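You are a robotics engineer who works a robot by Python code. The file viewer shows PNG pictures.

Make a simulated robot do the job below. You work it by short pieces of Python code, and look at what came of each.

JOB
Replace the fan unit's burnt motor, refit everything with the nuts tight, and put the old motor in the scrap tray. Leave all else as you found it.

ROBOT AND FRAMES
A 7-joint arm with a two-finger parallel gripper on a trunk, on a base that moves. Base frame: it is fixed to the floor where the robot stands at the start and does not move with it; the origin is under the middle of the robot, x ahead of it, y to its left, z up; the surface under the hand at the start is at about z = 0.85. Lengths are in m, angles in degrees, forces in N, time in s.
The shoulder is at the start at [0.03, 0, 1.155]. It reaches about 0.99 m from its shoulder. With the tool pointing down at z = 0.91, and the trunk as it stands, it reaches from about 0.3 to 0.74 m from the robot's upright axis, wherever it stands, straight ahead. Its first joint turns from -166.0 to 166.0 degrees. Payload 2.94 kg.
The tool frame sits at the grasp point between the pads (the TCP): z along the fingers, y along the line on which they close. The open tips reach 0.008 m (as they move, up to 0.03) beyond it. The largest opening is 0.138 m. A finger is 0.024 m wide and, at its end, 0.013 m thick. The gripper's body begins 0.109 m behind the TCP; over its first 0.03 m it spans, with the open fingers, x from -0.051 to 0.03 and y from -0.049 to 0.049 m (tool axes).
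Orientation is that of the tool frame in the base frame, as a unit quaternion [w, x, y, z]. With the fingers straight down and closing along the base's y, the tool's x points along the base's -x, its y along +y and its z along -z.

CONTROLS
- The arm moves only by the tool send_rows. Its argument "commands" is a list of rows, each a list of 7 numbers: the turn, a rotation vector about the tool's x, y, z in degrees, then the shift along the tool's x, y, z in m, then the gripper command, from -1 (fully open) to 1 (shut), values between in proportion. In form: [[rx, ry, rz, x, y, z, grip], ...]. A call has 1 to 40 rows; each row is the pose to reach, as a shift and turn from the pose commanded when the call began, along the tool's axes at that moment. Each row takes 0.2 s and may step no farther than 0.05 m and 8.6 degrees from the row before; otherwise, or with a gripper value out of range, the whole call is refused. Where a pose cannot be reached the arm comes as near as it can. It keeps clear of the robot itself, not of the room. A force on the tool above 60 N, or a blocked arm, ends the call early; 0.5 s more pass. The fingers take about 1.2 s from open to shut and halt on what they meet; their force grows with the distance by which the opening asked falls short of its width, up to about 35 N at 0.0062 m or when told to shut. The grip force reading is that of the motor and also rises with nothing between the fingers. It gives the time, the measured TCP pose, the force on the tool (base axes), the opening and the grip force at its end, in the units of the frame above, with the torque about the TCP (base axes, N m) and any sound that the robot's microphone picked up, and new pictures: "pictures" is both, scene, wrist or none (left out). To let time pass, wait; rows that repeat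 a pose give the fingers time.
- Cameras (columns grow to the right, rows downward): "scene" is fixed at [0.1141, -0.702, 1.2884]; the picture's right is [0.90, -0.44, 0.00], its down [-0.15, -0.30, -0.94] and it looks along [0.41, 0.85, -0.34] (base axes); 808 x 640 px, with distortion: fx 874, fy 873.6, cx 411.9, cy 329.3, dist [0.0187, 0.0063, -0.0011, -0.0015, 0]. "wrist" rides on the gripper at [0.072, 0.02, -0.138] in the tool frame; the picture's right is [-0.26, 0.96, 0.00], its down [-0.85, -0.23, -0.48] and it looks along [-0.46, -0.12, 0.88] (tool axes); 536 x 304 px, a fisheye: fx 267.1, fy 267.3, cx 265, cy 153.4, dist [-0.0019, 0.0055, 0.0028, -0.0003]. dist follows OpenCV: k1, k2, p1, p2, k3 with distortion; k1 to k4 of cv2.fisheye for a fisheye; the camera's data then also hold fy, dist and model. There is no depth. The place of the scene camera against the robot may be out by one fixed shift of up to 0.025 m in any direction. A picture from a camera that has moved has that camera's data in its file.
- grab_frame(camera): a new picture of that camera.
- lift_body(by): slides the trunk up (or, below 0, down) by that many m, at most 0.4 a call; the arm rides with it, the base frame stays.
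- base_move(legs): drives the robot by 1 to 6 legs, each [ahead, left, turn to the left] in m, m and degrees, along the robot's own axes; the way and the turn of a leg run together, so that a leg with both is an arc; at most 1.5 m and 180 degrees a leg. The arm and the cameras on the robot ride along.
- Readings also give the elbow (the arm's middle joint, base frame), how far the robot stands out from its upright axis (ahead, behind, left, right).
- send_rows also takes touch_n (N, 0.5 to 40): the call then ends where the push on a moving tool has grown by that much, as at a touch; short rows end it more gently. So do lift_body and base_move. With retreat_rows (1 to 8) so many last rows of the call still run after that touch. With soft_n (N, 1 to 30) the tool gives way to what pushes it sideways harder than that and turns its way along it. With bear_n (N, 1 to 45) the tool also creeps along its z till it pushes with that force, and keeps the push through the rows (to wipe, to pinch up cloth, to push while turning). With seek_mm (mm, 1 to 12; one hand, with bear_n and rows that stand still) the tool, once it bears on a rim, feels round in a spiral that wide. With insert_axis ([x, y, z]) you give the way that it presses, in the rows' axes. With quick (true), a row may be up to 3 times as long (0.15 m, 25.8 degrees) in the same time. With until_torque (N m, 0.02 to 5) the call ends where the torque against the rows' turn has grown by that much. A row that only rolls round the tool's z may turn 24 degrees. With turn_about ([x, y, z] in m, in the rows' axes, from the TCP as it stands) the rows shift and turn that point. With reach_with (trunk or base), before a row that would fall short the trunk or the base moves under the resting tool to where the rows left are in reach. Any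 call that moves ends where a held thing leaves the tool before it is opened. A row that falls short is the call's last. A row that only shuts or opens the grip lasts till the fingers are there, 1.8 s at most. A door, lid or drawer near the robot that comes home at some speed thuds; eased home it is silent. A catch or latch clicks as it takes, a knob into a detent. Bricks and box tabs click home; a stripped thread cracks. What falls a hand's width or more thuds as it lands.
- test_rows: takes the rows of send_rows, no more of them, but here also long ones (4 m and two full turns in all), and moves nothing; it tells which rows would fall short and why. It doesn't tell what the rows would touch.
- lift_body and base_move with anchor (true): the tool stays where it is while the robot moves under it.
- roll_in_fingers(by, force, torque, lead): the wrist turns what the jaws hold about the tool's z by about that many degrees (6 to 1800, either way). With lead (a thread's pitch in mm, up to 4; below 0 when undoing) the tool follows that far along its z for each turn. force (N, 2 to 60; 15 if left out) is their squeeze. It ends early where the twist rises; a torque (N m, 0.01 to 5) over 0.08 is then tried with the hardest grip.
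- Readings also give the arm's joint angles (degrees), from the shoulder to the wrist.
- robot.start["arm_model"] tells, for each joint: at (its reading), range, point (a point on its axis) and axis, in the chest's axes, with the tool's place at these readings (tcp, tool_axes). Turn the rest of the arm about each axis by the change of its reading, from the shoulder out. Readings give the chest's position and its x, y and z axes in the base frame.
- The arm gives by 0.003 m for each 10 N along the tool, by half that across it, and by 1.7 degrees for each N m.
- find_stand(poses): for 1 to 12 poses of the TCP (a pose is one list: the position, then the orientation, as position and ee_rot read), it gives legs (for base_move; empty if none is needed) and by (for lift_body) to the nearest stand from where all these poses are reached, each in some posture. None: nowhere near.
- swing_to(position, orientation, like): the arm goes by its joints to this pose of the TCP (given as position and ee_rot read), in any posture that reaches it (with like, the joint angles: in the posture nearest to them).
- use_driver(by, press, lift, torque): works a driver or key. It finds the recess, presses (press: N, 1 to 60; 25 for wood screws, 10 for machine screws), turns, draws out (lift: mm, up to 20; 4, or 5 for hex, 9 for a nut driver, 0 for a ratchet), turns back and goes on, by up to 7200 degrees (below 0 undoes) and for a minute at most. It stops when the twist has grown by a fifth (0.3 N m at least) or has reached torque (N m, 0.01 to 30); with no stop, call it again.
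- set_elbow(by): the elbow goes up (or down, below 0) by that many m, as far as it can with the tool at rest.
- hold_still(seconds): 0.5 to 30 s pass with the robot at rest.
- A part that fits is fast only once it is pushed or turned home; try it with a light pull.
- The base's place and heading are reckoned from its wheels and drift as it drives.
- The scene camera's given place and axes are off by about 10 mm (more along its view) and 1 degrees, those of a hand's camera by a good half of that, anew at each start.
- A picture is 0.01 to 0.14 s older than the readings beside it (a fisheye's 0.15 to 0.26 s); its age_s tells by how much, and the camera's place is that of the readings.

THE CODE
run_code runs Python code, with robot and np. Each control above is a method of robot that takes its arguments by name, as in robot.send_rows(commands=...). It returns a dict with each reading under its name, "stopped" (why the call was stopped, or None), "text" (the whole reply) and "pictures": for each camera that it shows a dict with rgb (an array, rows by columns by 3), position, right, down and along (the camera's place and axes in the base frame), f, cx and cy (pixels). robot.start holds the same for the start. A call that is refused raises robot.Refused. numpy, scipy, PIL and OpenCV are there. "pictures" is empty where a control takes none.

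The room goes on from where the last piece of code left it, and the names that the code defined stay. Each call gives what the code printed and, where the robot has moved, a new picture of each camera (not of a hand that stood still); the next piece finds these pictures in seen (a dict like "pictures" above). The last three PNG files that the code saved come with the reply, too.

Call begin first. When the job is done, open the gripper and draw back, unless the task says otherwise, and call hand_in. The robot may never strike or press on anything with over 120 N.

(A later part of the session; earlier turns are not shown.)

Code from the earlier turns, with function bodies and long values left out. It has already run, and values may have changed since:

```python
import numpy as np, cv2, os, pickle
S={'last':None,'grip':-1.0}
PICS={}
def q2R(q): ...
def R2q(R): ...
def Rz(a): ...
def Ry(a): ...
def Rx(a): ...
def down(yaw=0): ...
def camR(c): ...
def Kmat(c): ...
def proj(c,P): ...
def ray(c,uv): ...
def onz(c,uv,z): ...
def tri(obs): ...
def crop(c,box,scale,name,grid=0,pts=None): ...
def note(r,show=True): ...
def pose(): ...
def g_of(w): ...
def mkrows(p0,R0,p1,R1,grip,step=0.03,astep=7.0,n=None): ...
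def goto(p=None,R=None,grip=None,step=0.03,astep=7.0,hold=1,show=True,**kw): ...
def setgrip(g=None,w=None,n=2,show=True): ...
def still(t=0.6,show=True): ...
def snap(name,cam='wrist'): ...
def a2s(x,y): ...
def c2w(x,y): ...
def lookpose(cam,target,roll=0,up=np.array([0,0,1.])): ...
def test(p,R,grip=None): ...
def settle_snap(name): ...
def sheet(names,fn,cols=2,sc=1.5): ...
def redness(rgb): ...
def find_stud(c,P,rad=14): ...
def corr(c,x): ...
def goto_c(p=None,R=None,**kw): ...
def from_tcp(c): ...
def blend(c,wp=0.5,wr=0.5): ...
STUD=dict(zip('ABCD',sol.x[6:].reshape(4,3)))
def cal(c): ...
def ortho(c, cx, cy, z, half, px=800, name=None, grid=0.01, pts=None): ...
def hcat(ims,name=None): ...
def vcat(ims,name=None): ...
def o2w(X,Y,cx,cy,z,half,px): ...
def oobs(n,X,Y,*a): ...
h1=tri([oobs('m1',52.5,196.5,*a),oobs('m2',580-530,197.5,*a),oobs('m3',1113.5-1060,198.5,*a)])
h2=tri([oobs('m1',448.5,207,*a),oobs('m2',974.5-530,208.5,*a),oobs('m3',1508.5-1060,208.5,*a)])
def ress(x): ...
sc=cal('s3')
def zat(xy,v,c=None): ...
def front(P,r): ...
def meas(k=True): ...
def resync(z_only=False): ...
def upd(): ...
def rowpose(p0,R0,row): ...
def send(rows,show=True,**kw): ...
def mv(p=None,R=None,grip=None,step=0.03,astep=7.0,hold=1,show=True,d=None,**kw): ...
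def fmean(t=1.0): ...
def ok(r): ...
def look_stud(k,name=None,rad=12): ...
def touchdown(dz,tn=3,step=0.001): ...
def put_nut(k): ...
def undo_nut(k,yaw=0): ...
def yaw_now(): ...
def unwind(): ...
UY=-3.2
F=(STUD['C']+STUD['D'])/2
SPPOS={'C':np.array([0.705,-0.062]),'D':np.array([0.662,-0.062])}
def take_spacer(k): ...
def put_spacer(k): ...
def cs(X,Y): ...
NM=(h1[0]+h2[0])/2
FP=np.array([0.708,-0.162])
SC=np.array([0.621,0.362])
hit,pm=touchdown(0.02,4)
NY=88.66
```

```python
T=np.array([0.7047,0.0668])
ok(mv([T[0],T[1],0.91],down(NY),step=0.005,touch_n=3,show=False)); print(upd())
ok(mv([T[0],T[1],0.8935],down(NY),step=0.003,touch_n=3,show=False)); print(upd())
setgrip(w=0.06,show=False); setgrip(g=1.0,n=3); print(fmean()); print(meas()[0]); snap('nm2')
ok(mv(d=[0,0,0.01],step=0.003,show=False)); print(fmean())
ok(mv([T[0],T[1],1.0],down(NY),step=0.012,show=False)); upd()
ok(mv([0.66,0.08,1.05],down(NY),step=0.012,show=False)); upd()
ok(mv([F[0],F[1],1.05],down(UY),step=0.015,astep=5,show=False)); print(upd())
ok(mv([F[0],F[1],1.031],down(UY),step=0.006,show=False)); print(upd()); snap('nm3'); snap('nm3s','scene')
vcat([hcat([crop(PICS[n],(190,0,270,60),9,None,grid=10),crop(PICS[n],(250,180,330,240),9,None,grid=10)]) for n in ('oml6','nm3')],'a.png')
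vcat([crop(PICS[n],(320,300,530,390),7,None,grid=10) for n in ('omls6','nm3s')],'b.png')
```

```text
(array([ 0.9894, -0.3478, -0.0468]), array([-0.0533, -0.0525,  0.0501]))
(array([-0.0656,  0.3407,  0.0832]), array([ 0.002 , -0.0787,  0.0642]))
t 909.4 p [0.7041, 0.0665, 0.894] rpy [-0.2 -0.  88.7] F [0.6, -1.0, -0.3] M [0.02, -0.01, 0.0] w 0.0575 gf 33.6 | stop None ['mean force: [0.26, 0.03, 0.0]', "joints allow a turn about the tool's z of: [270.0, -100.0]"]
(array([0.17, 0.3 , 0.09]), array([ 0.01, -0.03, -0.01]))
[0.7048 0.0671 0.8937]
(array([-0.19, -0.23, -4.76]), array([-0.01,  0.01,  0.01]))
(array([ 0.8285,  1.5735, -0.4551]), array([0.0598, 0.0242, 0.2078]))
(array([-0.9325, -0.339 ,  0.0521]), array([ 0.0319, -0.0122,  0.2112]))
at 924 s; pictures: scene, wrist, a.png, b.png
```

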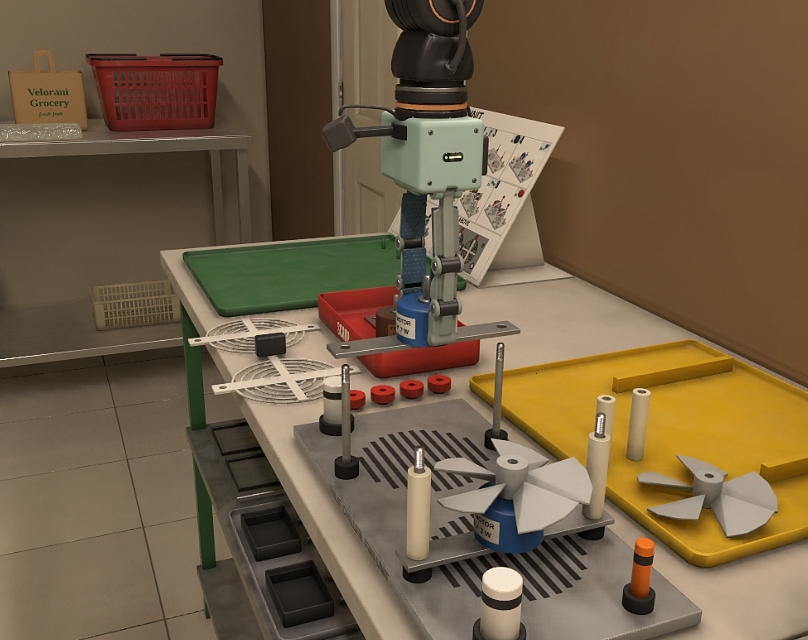

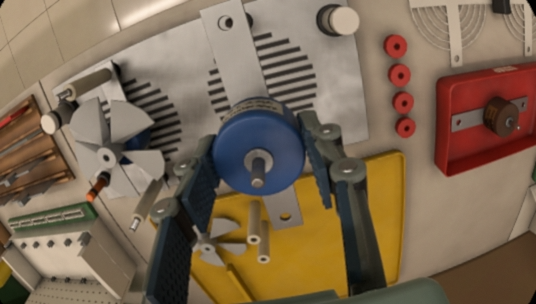

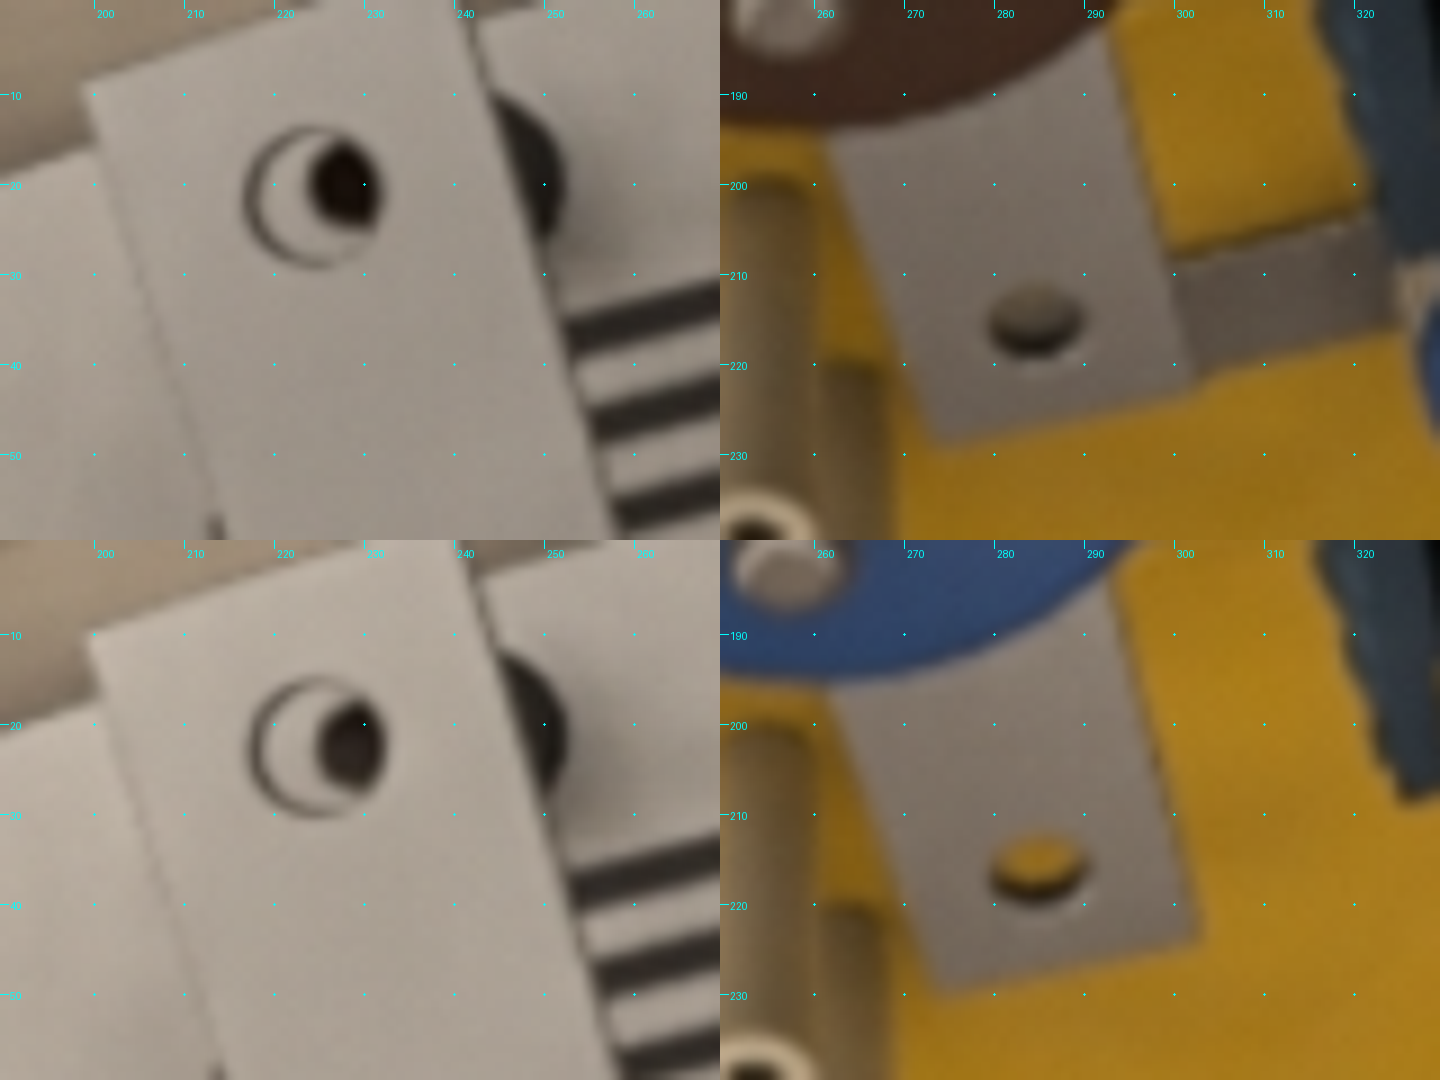

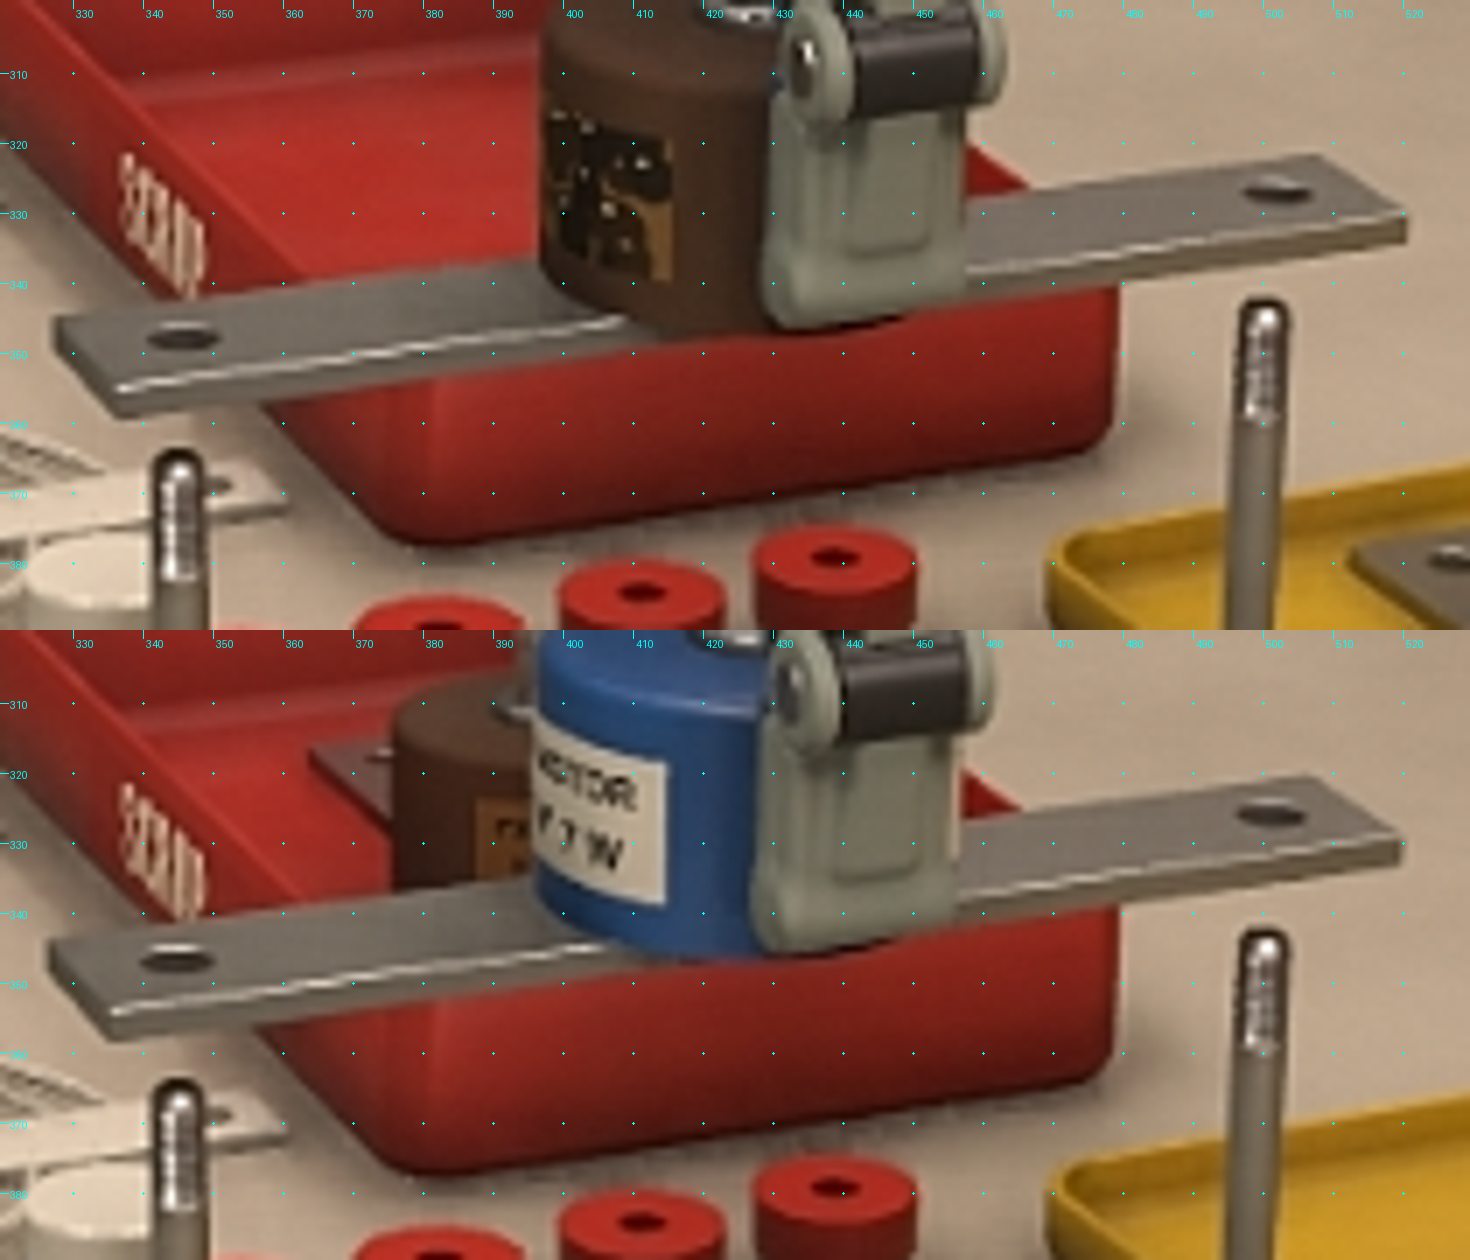

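```python
ok(mv([F[0],F[1],1.024],down(UY),step=0.003,show=False)); print(fmean())
r=mv([F[0],F[1],1.006],down(UY),step=0.001,touch_n=3); print(fmean(),meas()[0])
snap('nm4'); c=snap('nm4s','scene'); crop(c,(320,310,530,400),7,'a.png',grid=10)
```

```text
(array([ 0.05, -0.13, -4.43]), array([ 0.  , -0.02, -0.02]))
t 930.3 p [0.4919, 0.0058, 1.0062] rpy [ 0.1  0.  -3.4] F [-0.6, -0.2, -5.5] M [0.0, 0.01, 0.02] w 0.0575 gf 33.3 | stop None ["joints allow a turn about the tool's z of: [220.0, -230.0]"]
(array([-0.02, -0.25, -4.36]), array([-0.04, -0.01,  0.02])) [0.4917 0.0063 1.0058]
at 931 s; pictures: scene, wrist, a.png
```

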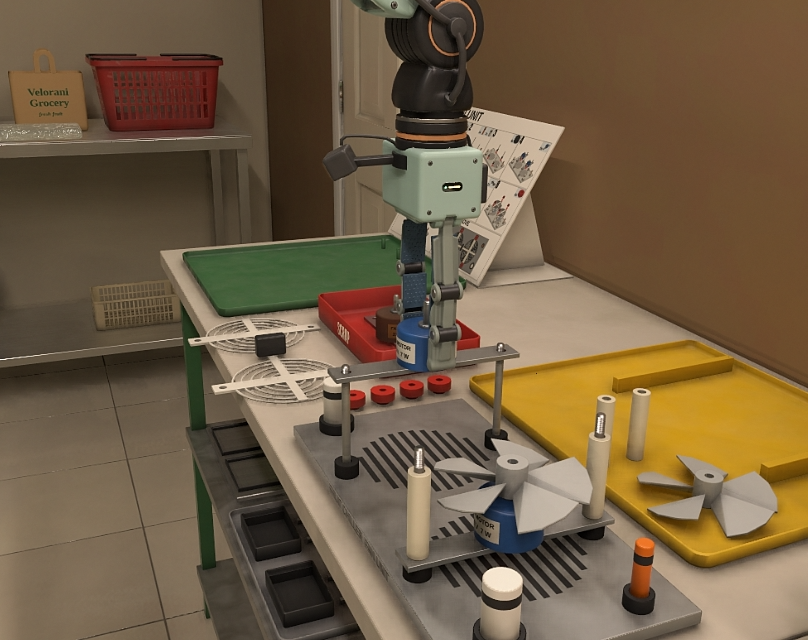

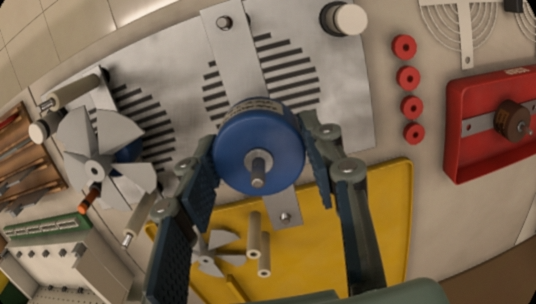

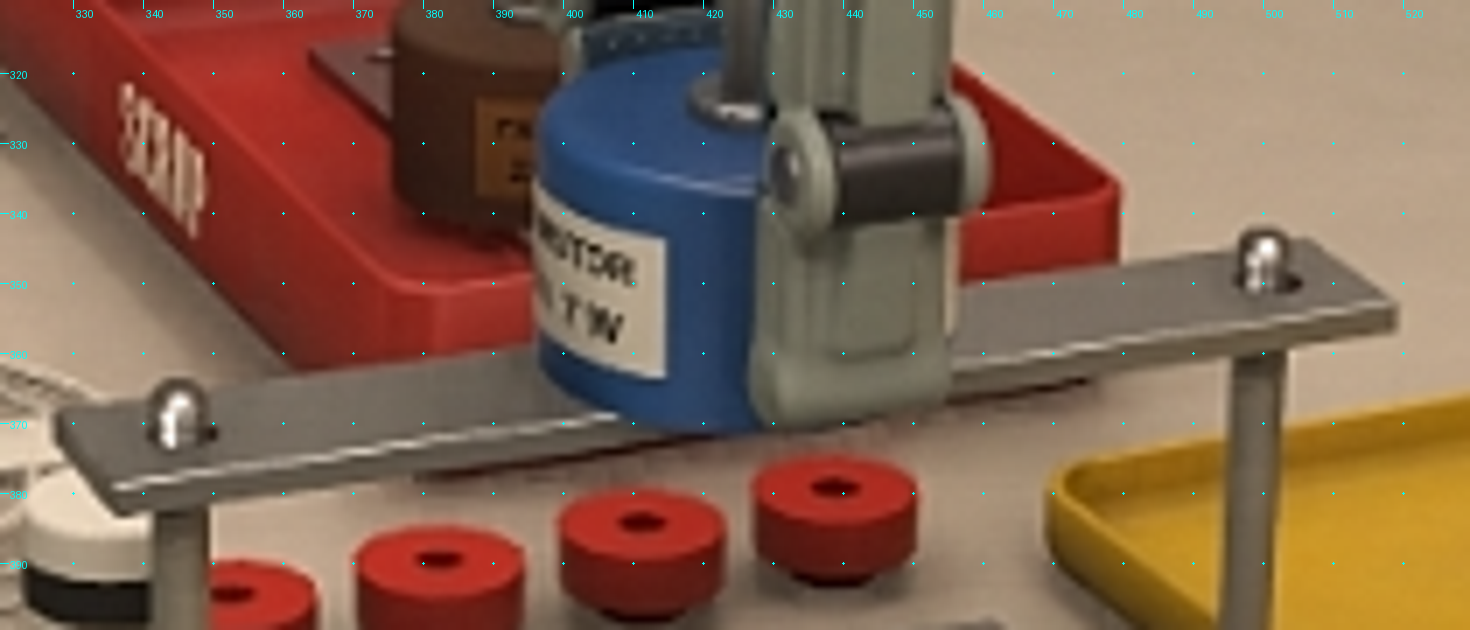

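```python
for z in (0.98,0.955,0.928):
    ok(mv([F[0]-0.0002,F[1],z],down(UY),step=0.003,touch_n=4,show=False)); print(fmean(0.5),pose()[0])
hit,pm=touchdown(0.016,5); assert hit and pm[2]<0.921
setgrip(w=0.062,show=False); setgrip(w=0.072)
ok(mv(d=[0,0,0.07],step=0.01,show=False)); upd(); snap('nm5')
ok(mv([F[0],F[1],1.06],down(UY),show=False)); c=snap('nm5s','scene')
hcat([crop(PICS[n],(320,350,530,490),3.8,None,grid=20) for n in ('fan5s','nm5s')],'a.png')
ortho(cal('nm5'),F[0],F[1],0.943,0.04,700,'b.png',pts=[F])
```

```text
(array([-0.09, -0.22, -4.66]), array([0.  , 0.  , 0.02])) [0.4915 0.0065 0.9809]
(array([-0.17, -0.12, -4.41]), array([0.01, 0.03, 0.  ])) [0.4912 0.0057 0.9548]
(array([-0.08,  0.04, -5.09]), array([0.03, 0.01, 0.  ])) [0.4917 0.0058 0.9274]
t 943.1 p [0.492, 0.0058, 0.9177] rpy [ 0.1  0.  -3.4] F [0.0, 1.0, -2.1] M [-0.04, 0.0, 0.02] w 0.0575 gf 33.7 | stop stopped in row 15: the force on the tool changed by as much as was asked; the commanded pose now lies on the row's line, as far along as the tool got ["joints allow a turn about the tool's z of: [220.0, -230.0]", "stopped in row 15: the force on the tool changed by as much as was asked; the commanded pose now lies on the row's line, as far along as the tool got"]
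touch [0.4913 0.0059 0.9179] F [ 0.12  0.36 -2.91] M [0.06 0.02 0.06]
t 945.3 p [0.4921, 0.006, 0.918] rpy [ 0.1  0.  -3.4] F [0.0, 0.1, 0.2] M [0.01, 0.0, 0.01] w 0.072 gf 0.5 | stop None ['mean force: [0.2, 0.24, 0.4]', "joints allow a turn about the tool's z of: [220.0, -230.0]"]
at 949 s; pictures: scene, wrist, a.png, b.png
```

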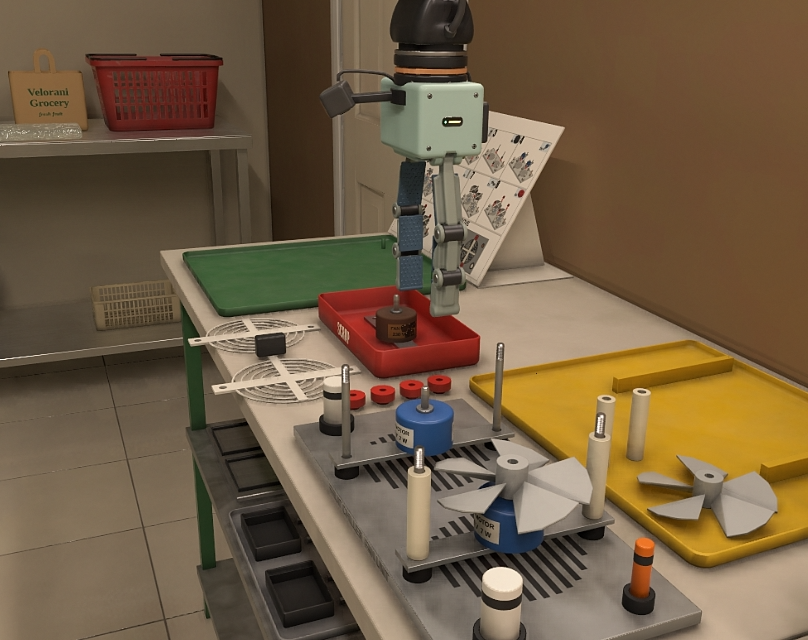

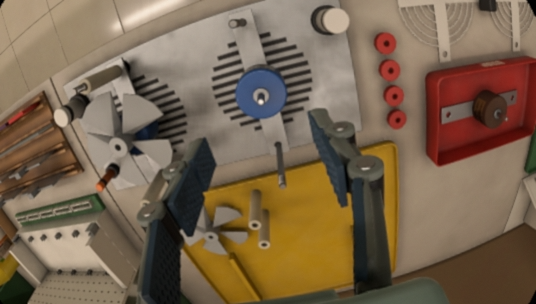

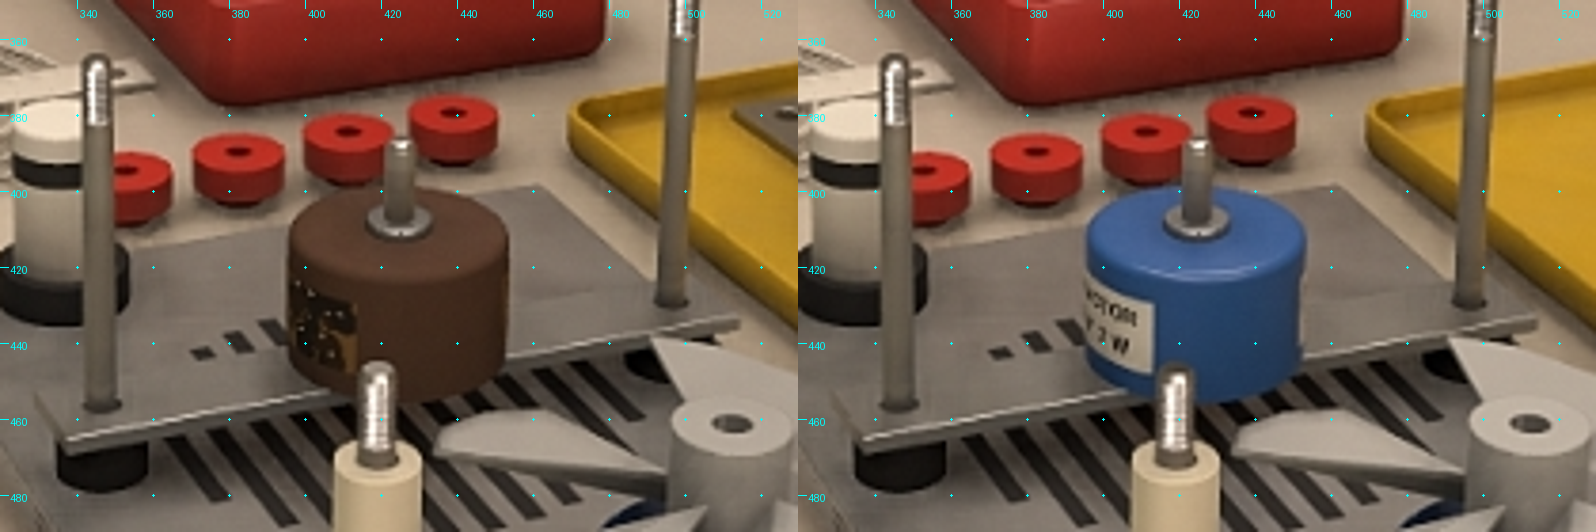

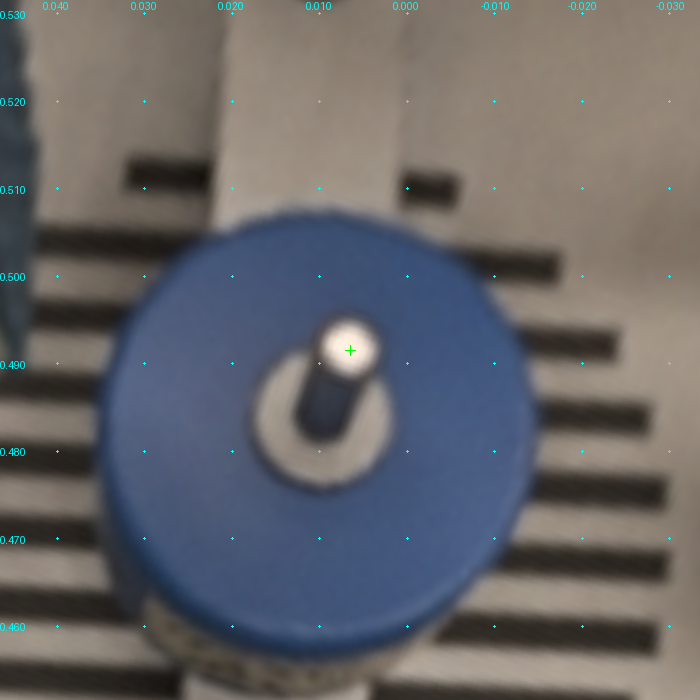

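```python
ok(mv([0.66,FP[1],1.06],down(UY),grip=g_of(0.04),step=0.02,show=False)); upd()
ok(mv([FP[0],FP[1],1.03],down(UY),step=0.015,show=False)); upd()
ok(mv([FP[0],FP[1],0.93],down(UY),step=0.012,show=False)); print(upd()); snap('fan6')
ok(mv([FP[0],FP[1],0.91],down(UY),step=0.004,touch_n=2,show=False)); print(upd())
ok(mv([FP[0],FP[1],0.9022],down(UY),step=0.001,touch_n=1.5,show=False)); print(upd()); snap('fan7')
setgrip(w=0.031,show=False); setgrip(g=1.0,n=3); print(fmean()); snap('fan8')
ok(mv(d=[0,0,0.02],step=0.004,show=False)); snap('fan9')
hcat([crop(PICS[n],(225,105,295,175),5.6,None,grid=10) for n in ('fan2','fan4','fan7','fan9')],'a.png')
```

```text
(array([-0.3166, -0.9387, -0.4579]), array([ 0.11  , -0.053 , -0.1967]))
(array([-0.2024, -0.9551, -0.3169]), array([ 0.1043, -0.0039, -0.2391]))
(array([-0.621 ,  0.1386,  0.5222]), array([ 0.1423,  0.0321, -0.1974]))
t 963.4 p [0.7067, -0.1622, 0.9034] rpy [ 0.1  0.  -3. ] F [0.7, 0.3, 0.3] M [0.0, -0.01, -0.02] w 0.0258 gf 34.8 | stop None ['mean force: [0.15, 0.05, 0.16]', "joints allow a turn about the tool's z of: [190.0, -170.0]"]
(array([-0.07, -0.02, -0.13]), array([-0.01,  0.02, -0.01]))
at 966 s; pictures: scene, wrist, a.png
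```

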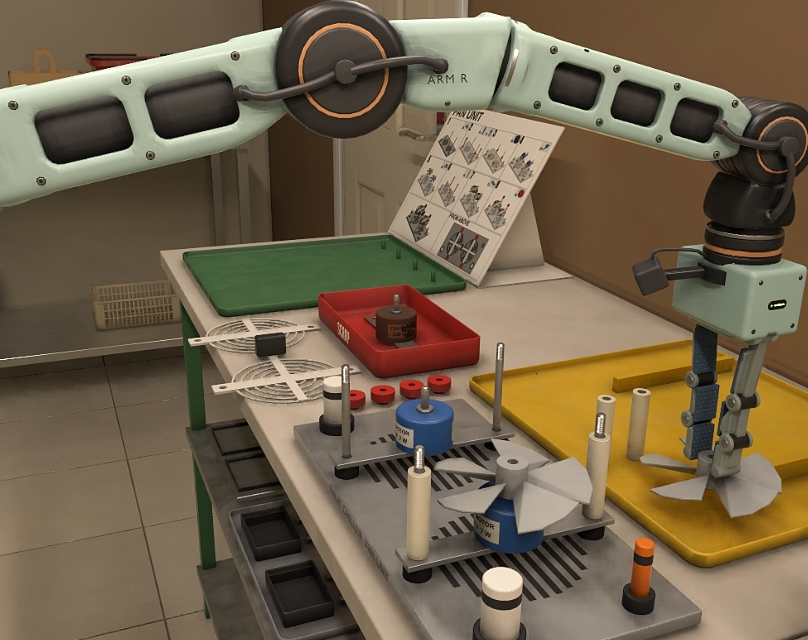

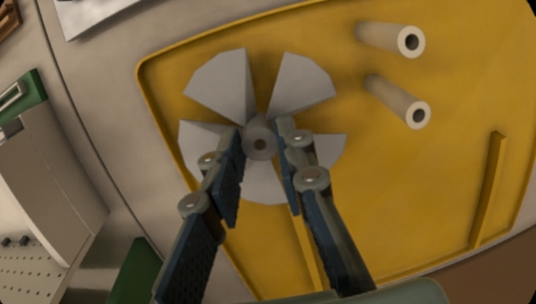

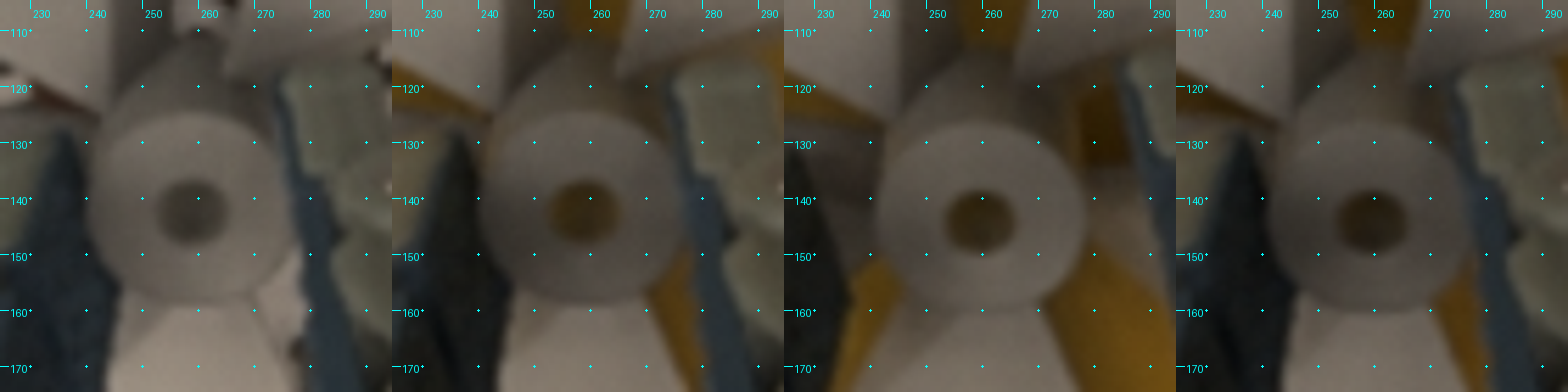

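```python
ok(mv([FP[0],FP[1],1.04],down(UY),step=0.012,show=False))
ok(mv([0.66,FP[1],1.065],down(UY),step=0.012,show=False)); upd()
ok(mv([F[0]-0.0012,F[1],1.065],down(UY),step=0.02,show=False)); print(upd())
ok(mv([F[0]-0.0012,F[1],1.03],down(UY),step=0.006,show=False)); print(upd())
ok(mv([F[0]-0.0012,F[1],1.001],down(UY),step=0.004,touch_n=2,show=False)); print(upd()); snap('fan10'); snap('fan10s','scene')
hcat([crop(PICS[n],(390,340,460,420),11,None,grid=10) for n in ('fan2s','fan10s')],'a.png')
hcat([crop(PICS[n],(200,0,310,170),6,None,grid=10) for n in ('fan2','fan10')],'b.png')
```

```text
(array([ 0.758 , -1.6504,  0.661 ]), array([0.0929, 0.1559, 0.118 ]))
(array([-1.0576, -0.4211,  0.4412]), array([0.0674, 0.1402, 0.1105]))
(array([ 0.1087, -0.4507, -0.1956]), array([0.0877, 0.1227, 0.168 ]))
at 979 s; pictures: scene, wrist, a.png, b.png
```

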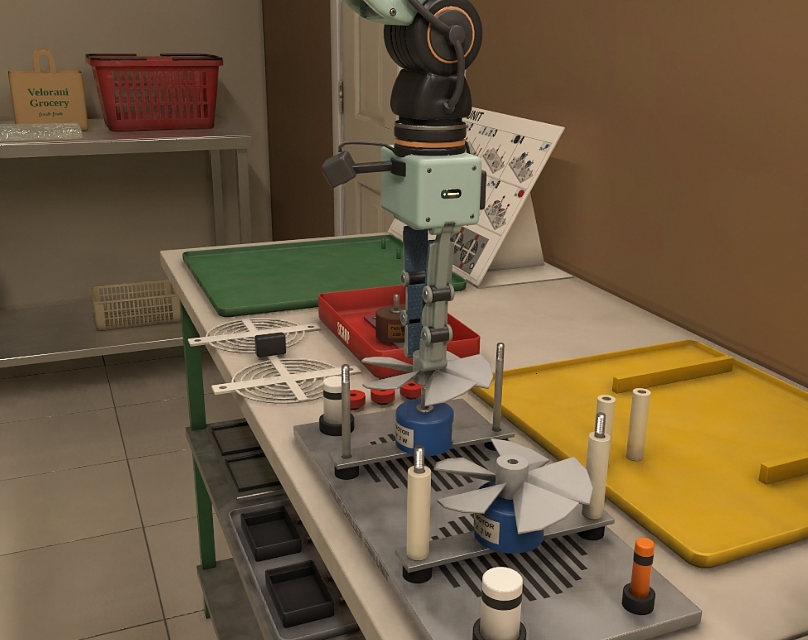

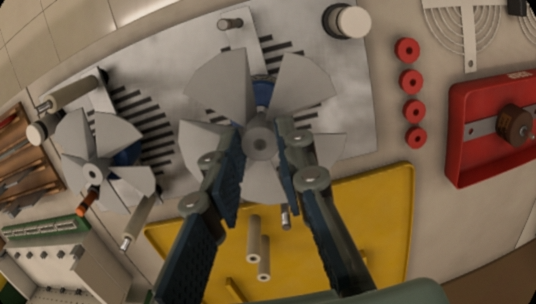

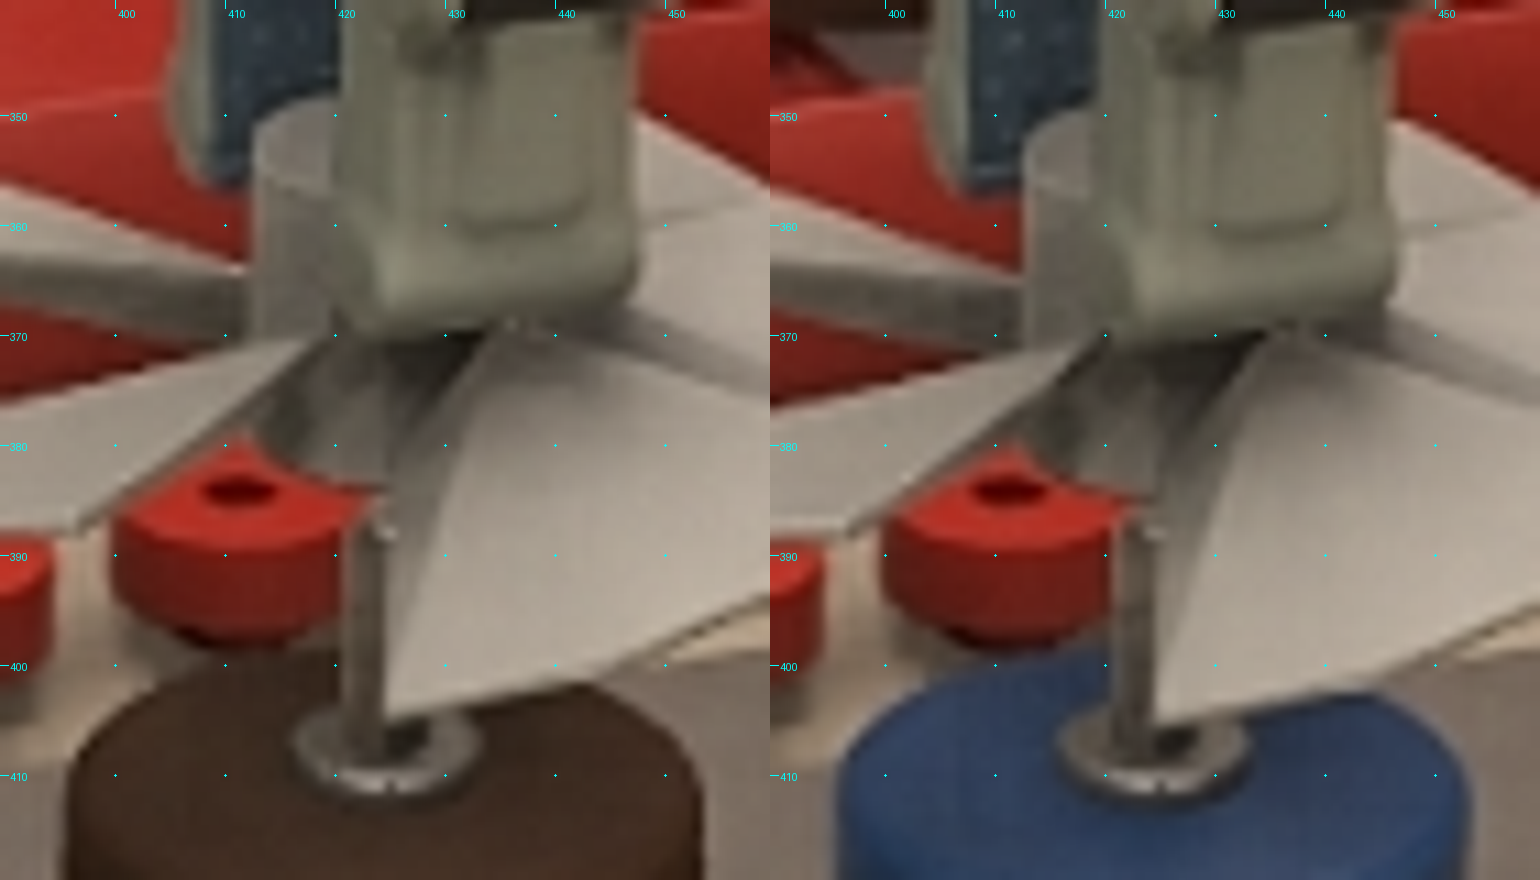

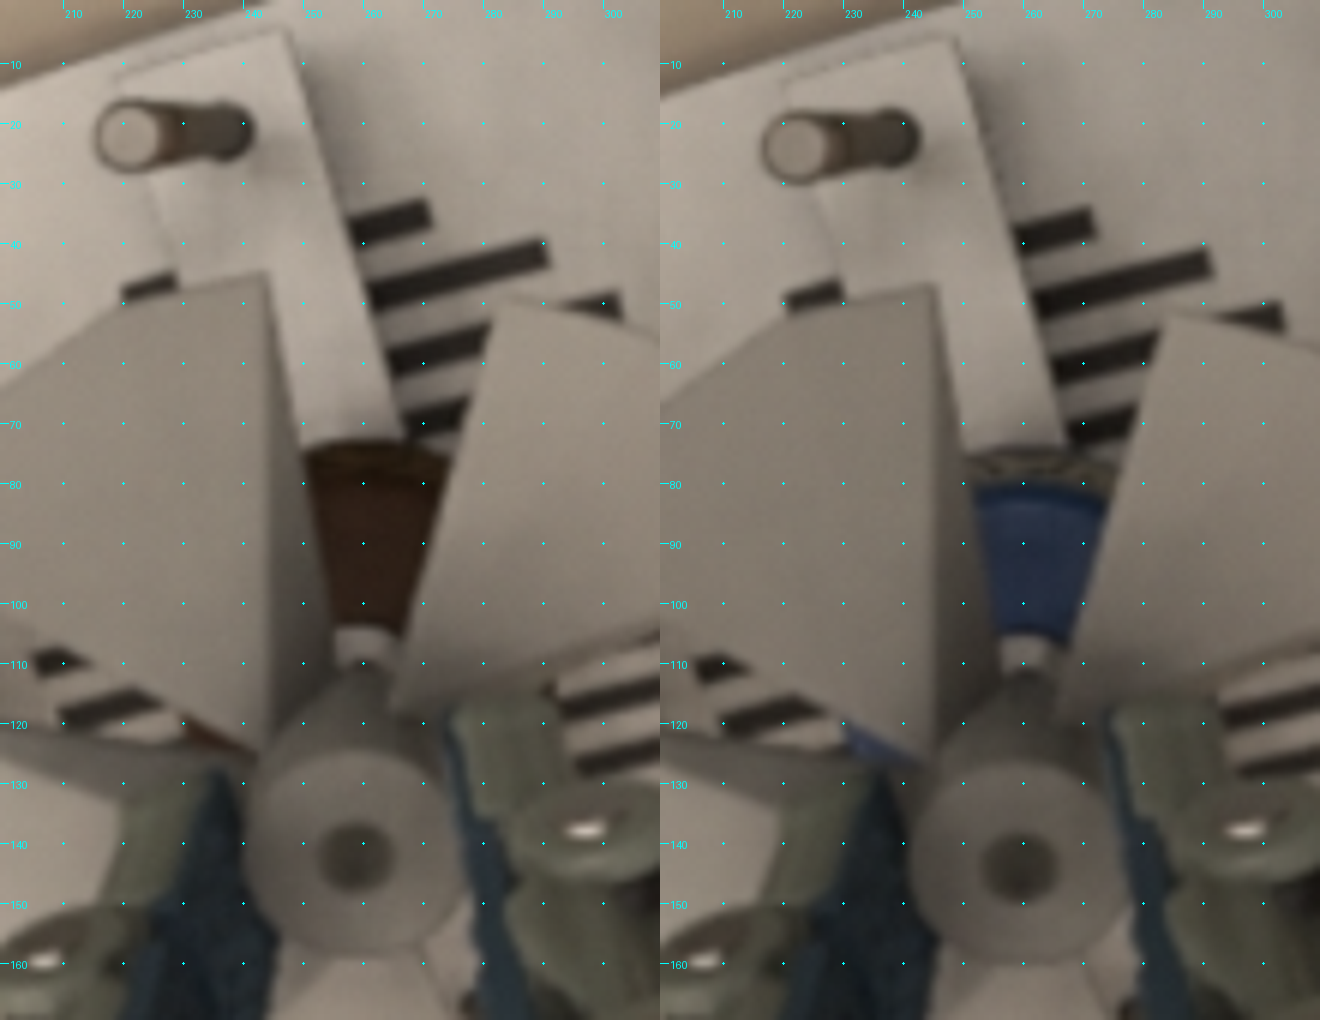

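```python
r=mv(d=[0,0,-0.02],step=0.001,touch_n=2.5); print(fmean(),meas()[0])
if not r['stopped']:
    hit,pm=touchdown(0.016,5)
c=snap('fan11s','scene'); hcat([crop(PICS[n],(350,340,510,470),5,None,grid=10) for n in ('fan1s','fan11s')],'a.png')
```

```text
t 983.2 p [0.4903, 0.0064, 0.9815] rpy [ 0.1  0.1 -3. ] F [-1.0, -0.6, 0.2] M [0.0, 0.01, -0.02] w 0.0258 gf 35.1 | stop None ["joints allow a turn about the tool's z of: [220.0, -230.0]"]
(array([-0.35, -0.29, -0.55]), array([-0.05,  0.01, -0.01])) [0.491  0.0066 0.9814]
t 987.5 p [0.4898, 0.0072, 0.9723] rpy [-0.   0.1 -3. ] F [1.7, -0.6, 0.4] M [-0.05, -0.01, 0.02] w 0.0258 gf 34.8 | stop stopped in row 14: the force on the tool changed by as much as was asked; the commanded pose now lies on the row's line, as far along as the tool got ["joints allow a turn about the tool's z of: [220.0, -230.0]", "stopped in row 14: the force on the tool changed by as much as was asked; the commanded pose now lies on the row's line, as far along as the tool got"]
touch [0.4895 0.0066 0.9724] F [ 0.16 -0.5  -0.35] M [-0.06  0.   -0.01]
at 988 s; pictures: scene, wrist, a.png
```

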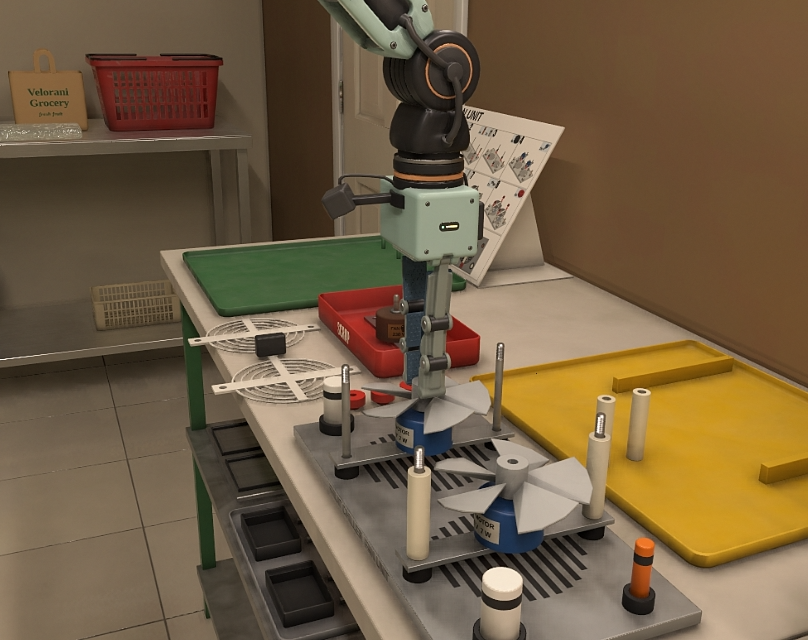

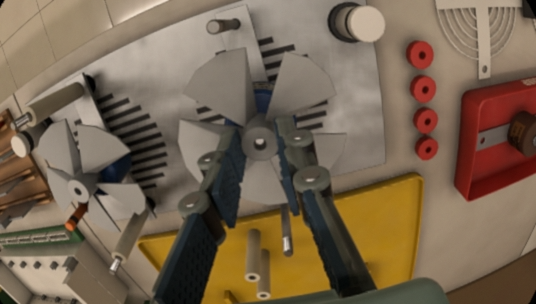

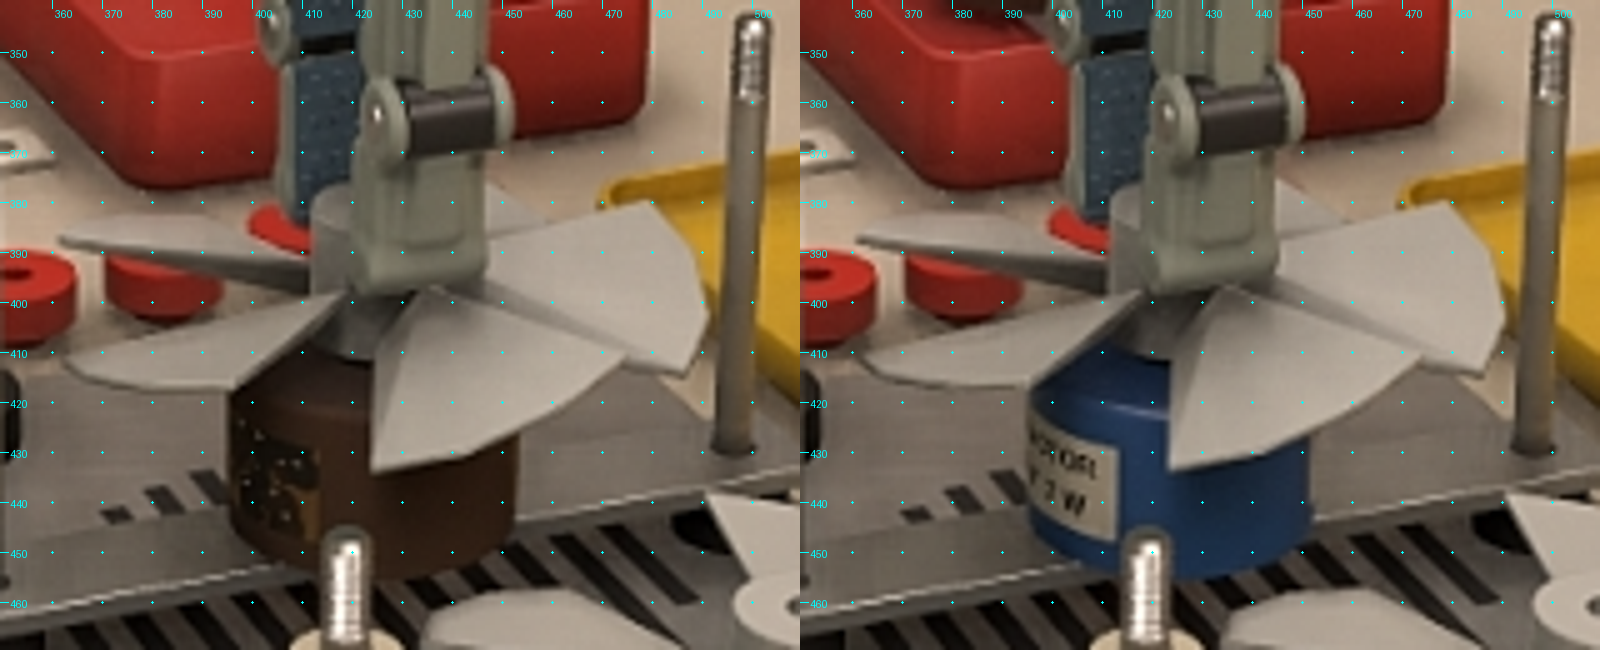

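```python
setgrip(w=0.029,show=False); setgrip(w=0.04)
ok(mv(d=[0,0,0.03],step=0.006,show=False)); upd(); snap('fan12'); snap('fan12s','scene')
def fetch_spacer(k):
    x,y=SPPOS[k]; p=S['cp']
    ok(mv([p[0],p[1],1.06],down(UY),grip=g_of(0.034),show=False))
    ok(mv([0.64,y,1.06],down(UY),step=0.02,show=False)); upd()
    ok(mv([x,y,1.02],down(UY),step=0.015,show=False)); upd()
    ok(mv([x,y,0.9858],down(UY),step=0.008,show=False)); print(upd()); snap('sp6'+k)
    ok(mv([x,y,0.945],down(UY),step=0.004,show=False)); print(upd())
    ok(mv([x,y,0.9358],down(UY),step=0.003,show=False)); snap('sp7'+k)
    setgrip(w=0.026,show=False); setgrip(w=0.022,show=False); setgrip(g=1.0,n=3); print(fmean()); snap('sp8'+k)
    ok(mv(d=[0,0,0.02],step=0.005,show=False))
    ok(mv([x,y,1.04],down(UY),step=0.012,show=False))
    ok(mv([0.64,y,1.088],down(UY),step=0.015,show=False)); upd()
    P=STUD[k]
    ok(mv([P[0],P[1],1.088],down(UY),step=0.02,show=False)); print(upd())
    ok(mv([P[0],P[1],1.074],down(UY),step=0.004,show=False)); print(upd()); snap('sp9'+k); snap('sp9s'+k,'scene')
    u,v=proj(sc,P)[0].astype(int)
    hcat([crop(PICS[n+k],(u-25,v-75,u+25,v+25),8,None,grid=10) for n in ('sp2s','sp9s')]+[crop(PICS[n+k],(235,70,285,170),8,None,grid=10) for n in ('sp2','sp9')],'a.png')
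fetch_spacer('D')
```

```text
t 989.7 p [0.4898, 0.0073, 0.9723] rpy [-0.   0.1 -3. ] F [-0.1, 0.7, 0.2] M [-0.01, 0.03, 0.0] w 0.0396 gf 0.1 | stop None ['mean force: [0.09, 0.13, 0.26]', "joints allow a turn about the tool's z of: [220.0, -230.0]"]
(array([ 0.7357,  0.3889, -1.1589]), array([-0.1248, -0.1636,  0.1017]))
(array([-0.0229, -0.5228,  0.2591]), array([-0.1493, -0.2093,  0.0594]))
t 1006.0 p [0.662, -0.063, 0.9357] rpy [-0.2  0.1 -3. ] F [0.3, -0.4, 0.6] M [0.01, -0.03, 0.01] w 0.0181 gf 34.6 | stop None ['mean force: [-0.34, -0.19, -0.08]', "joints allow a turn about the tool's z of: [200.0, -190.0]"]
(array([-0.01, -0.11,  0.01]), array([ 0.04,  0.  , -0.03]))
(array([-0.6818,  0.3461, -0.7724]), array([-0.108 ,  0.215 ,  0.1013]))
(array([ 1.5187, -0.5535,  0.1536]), array([-0.1206,  0.1406,  0.1229]))
at 1016 s; pictures: scene, wrist, a.png
```

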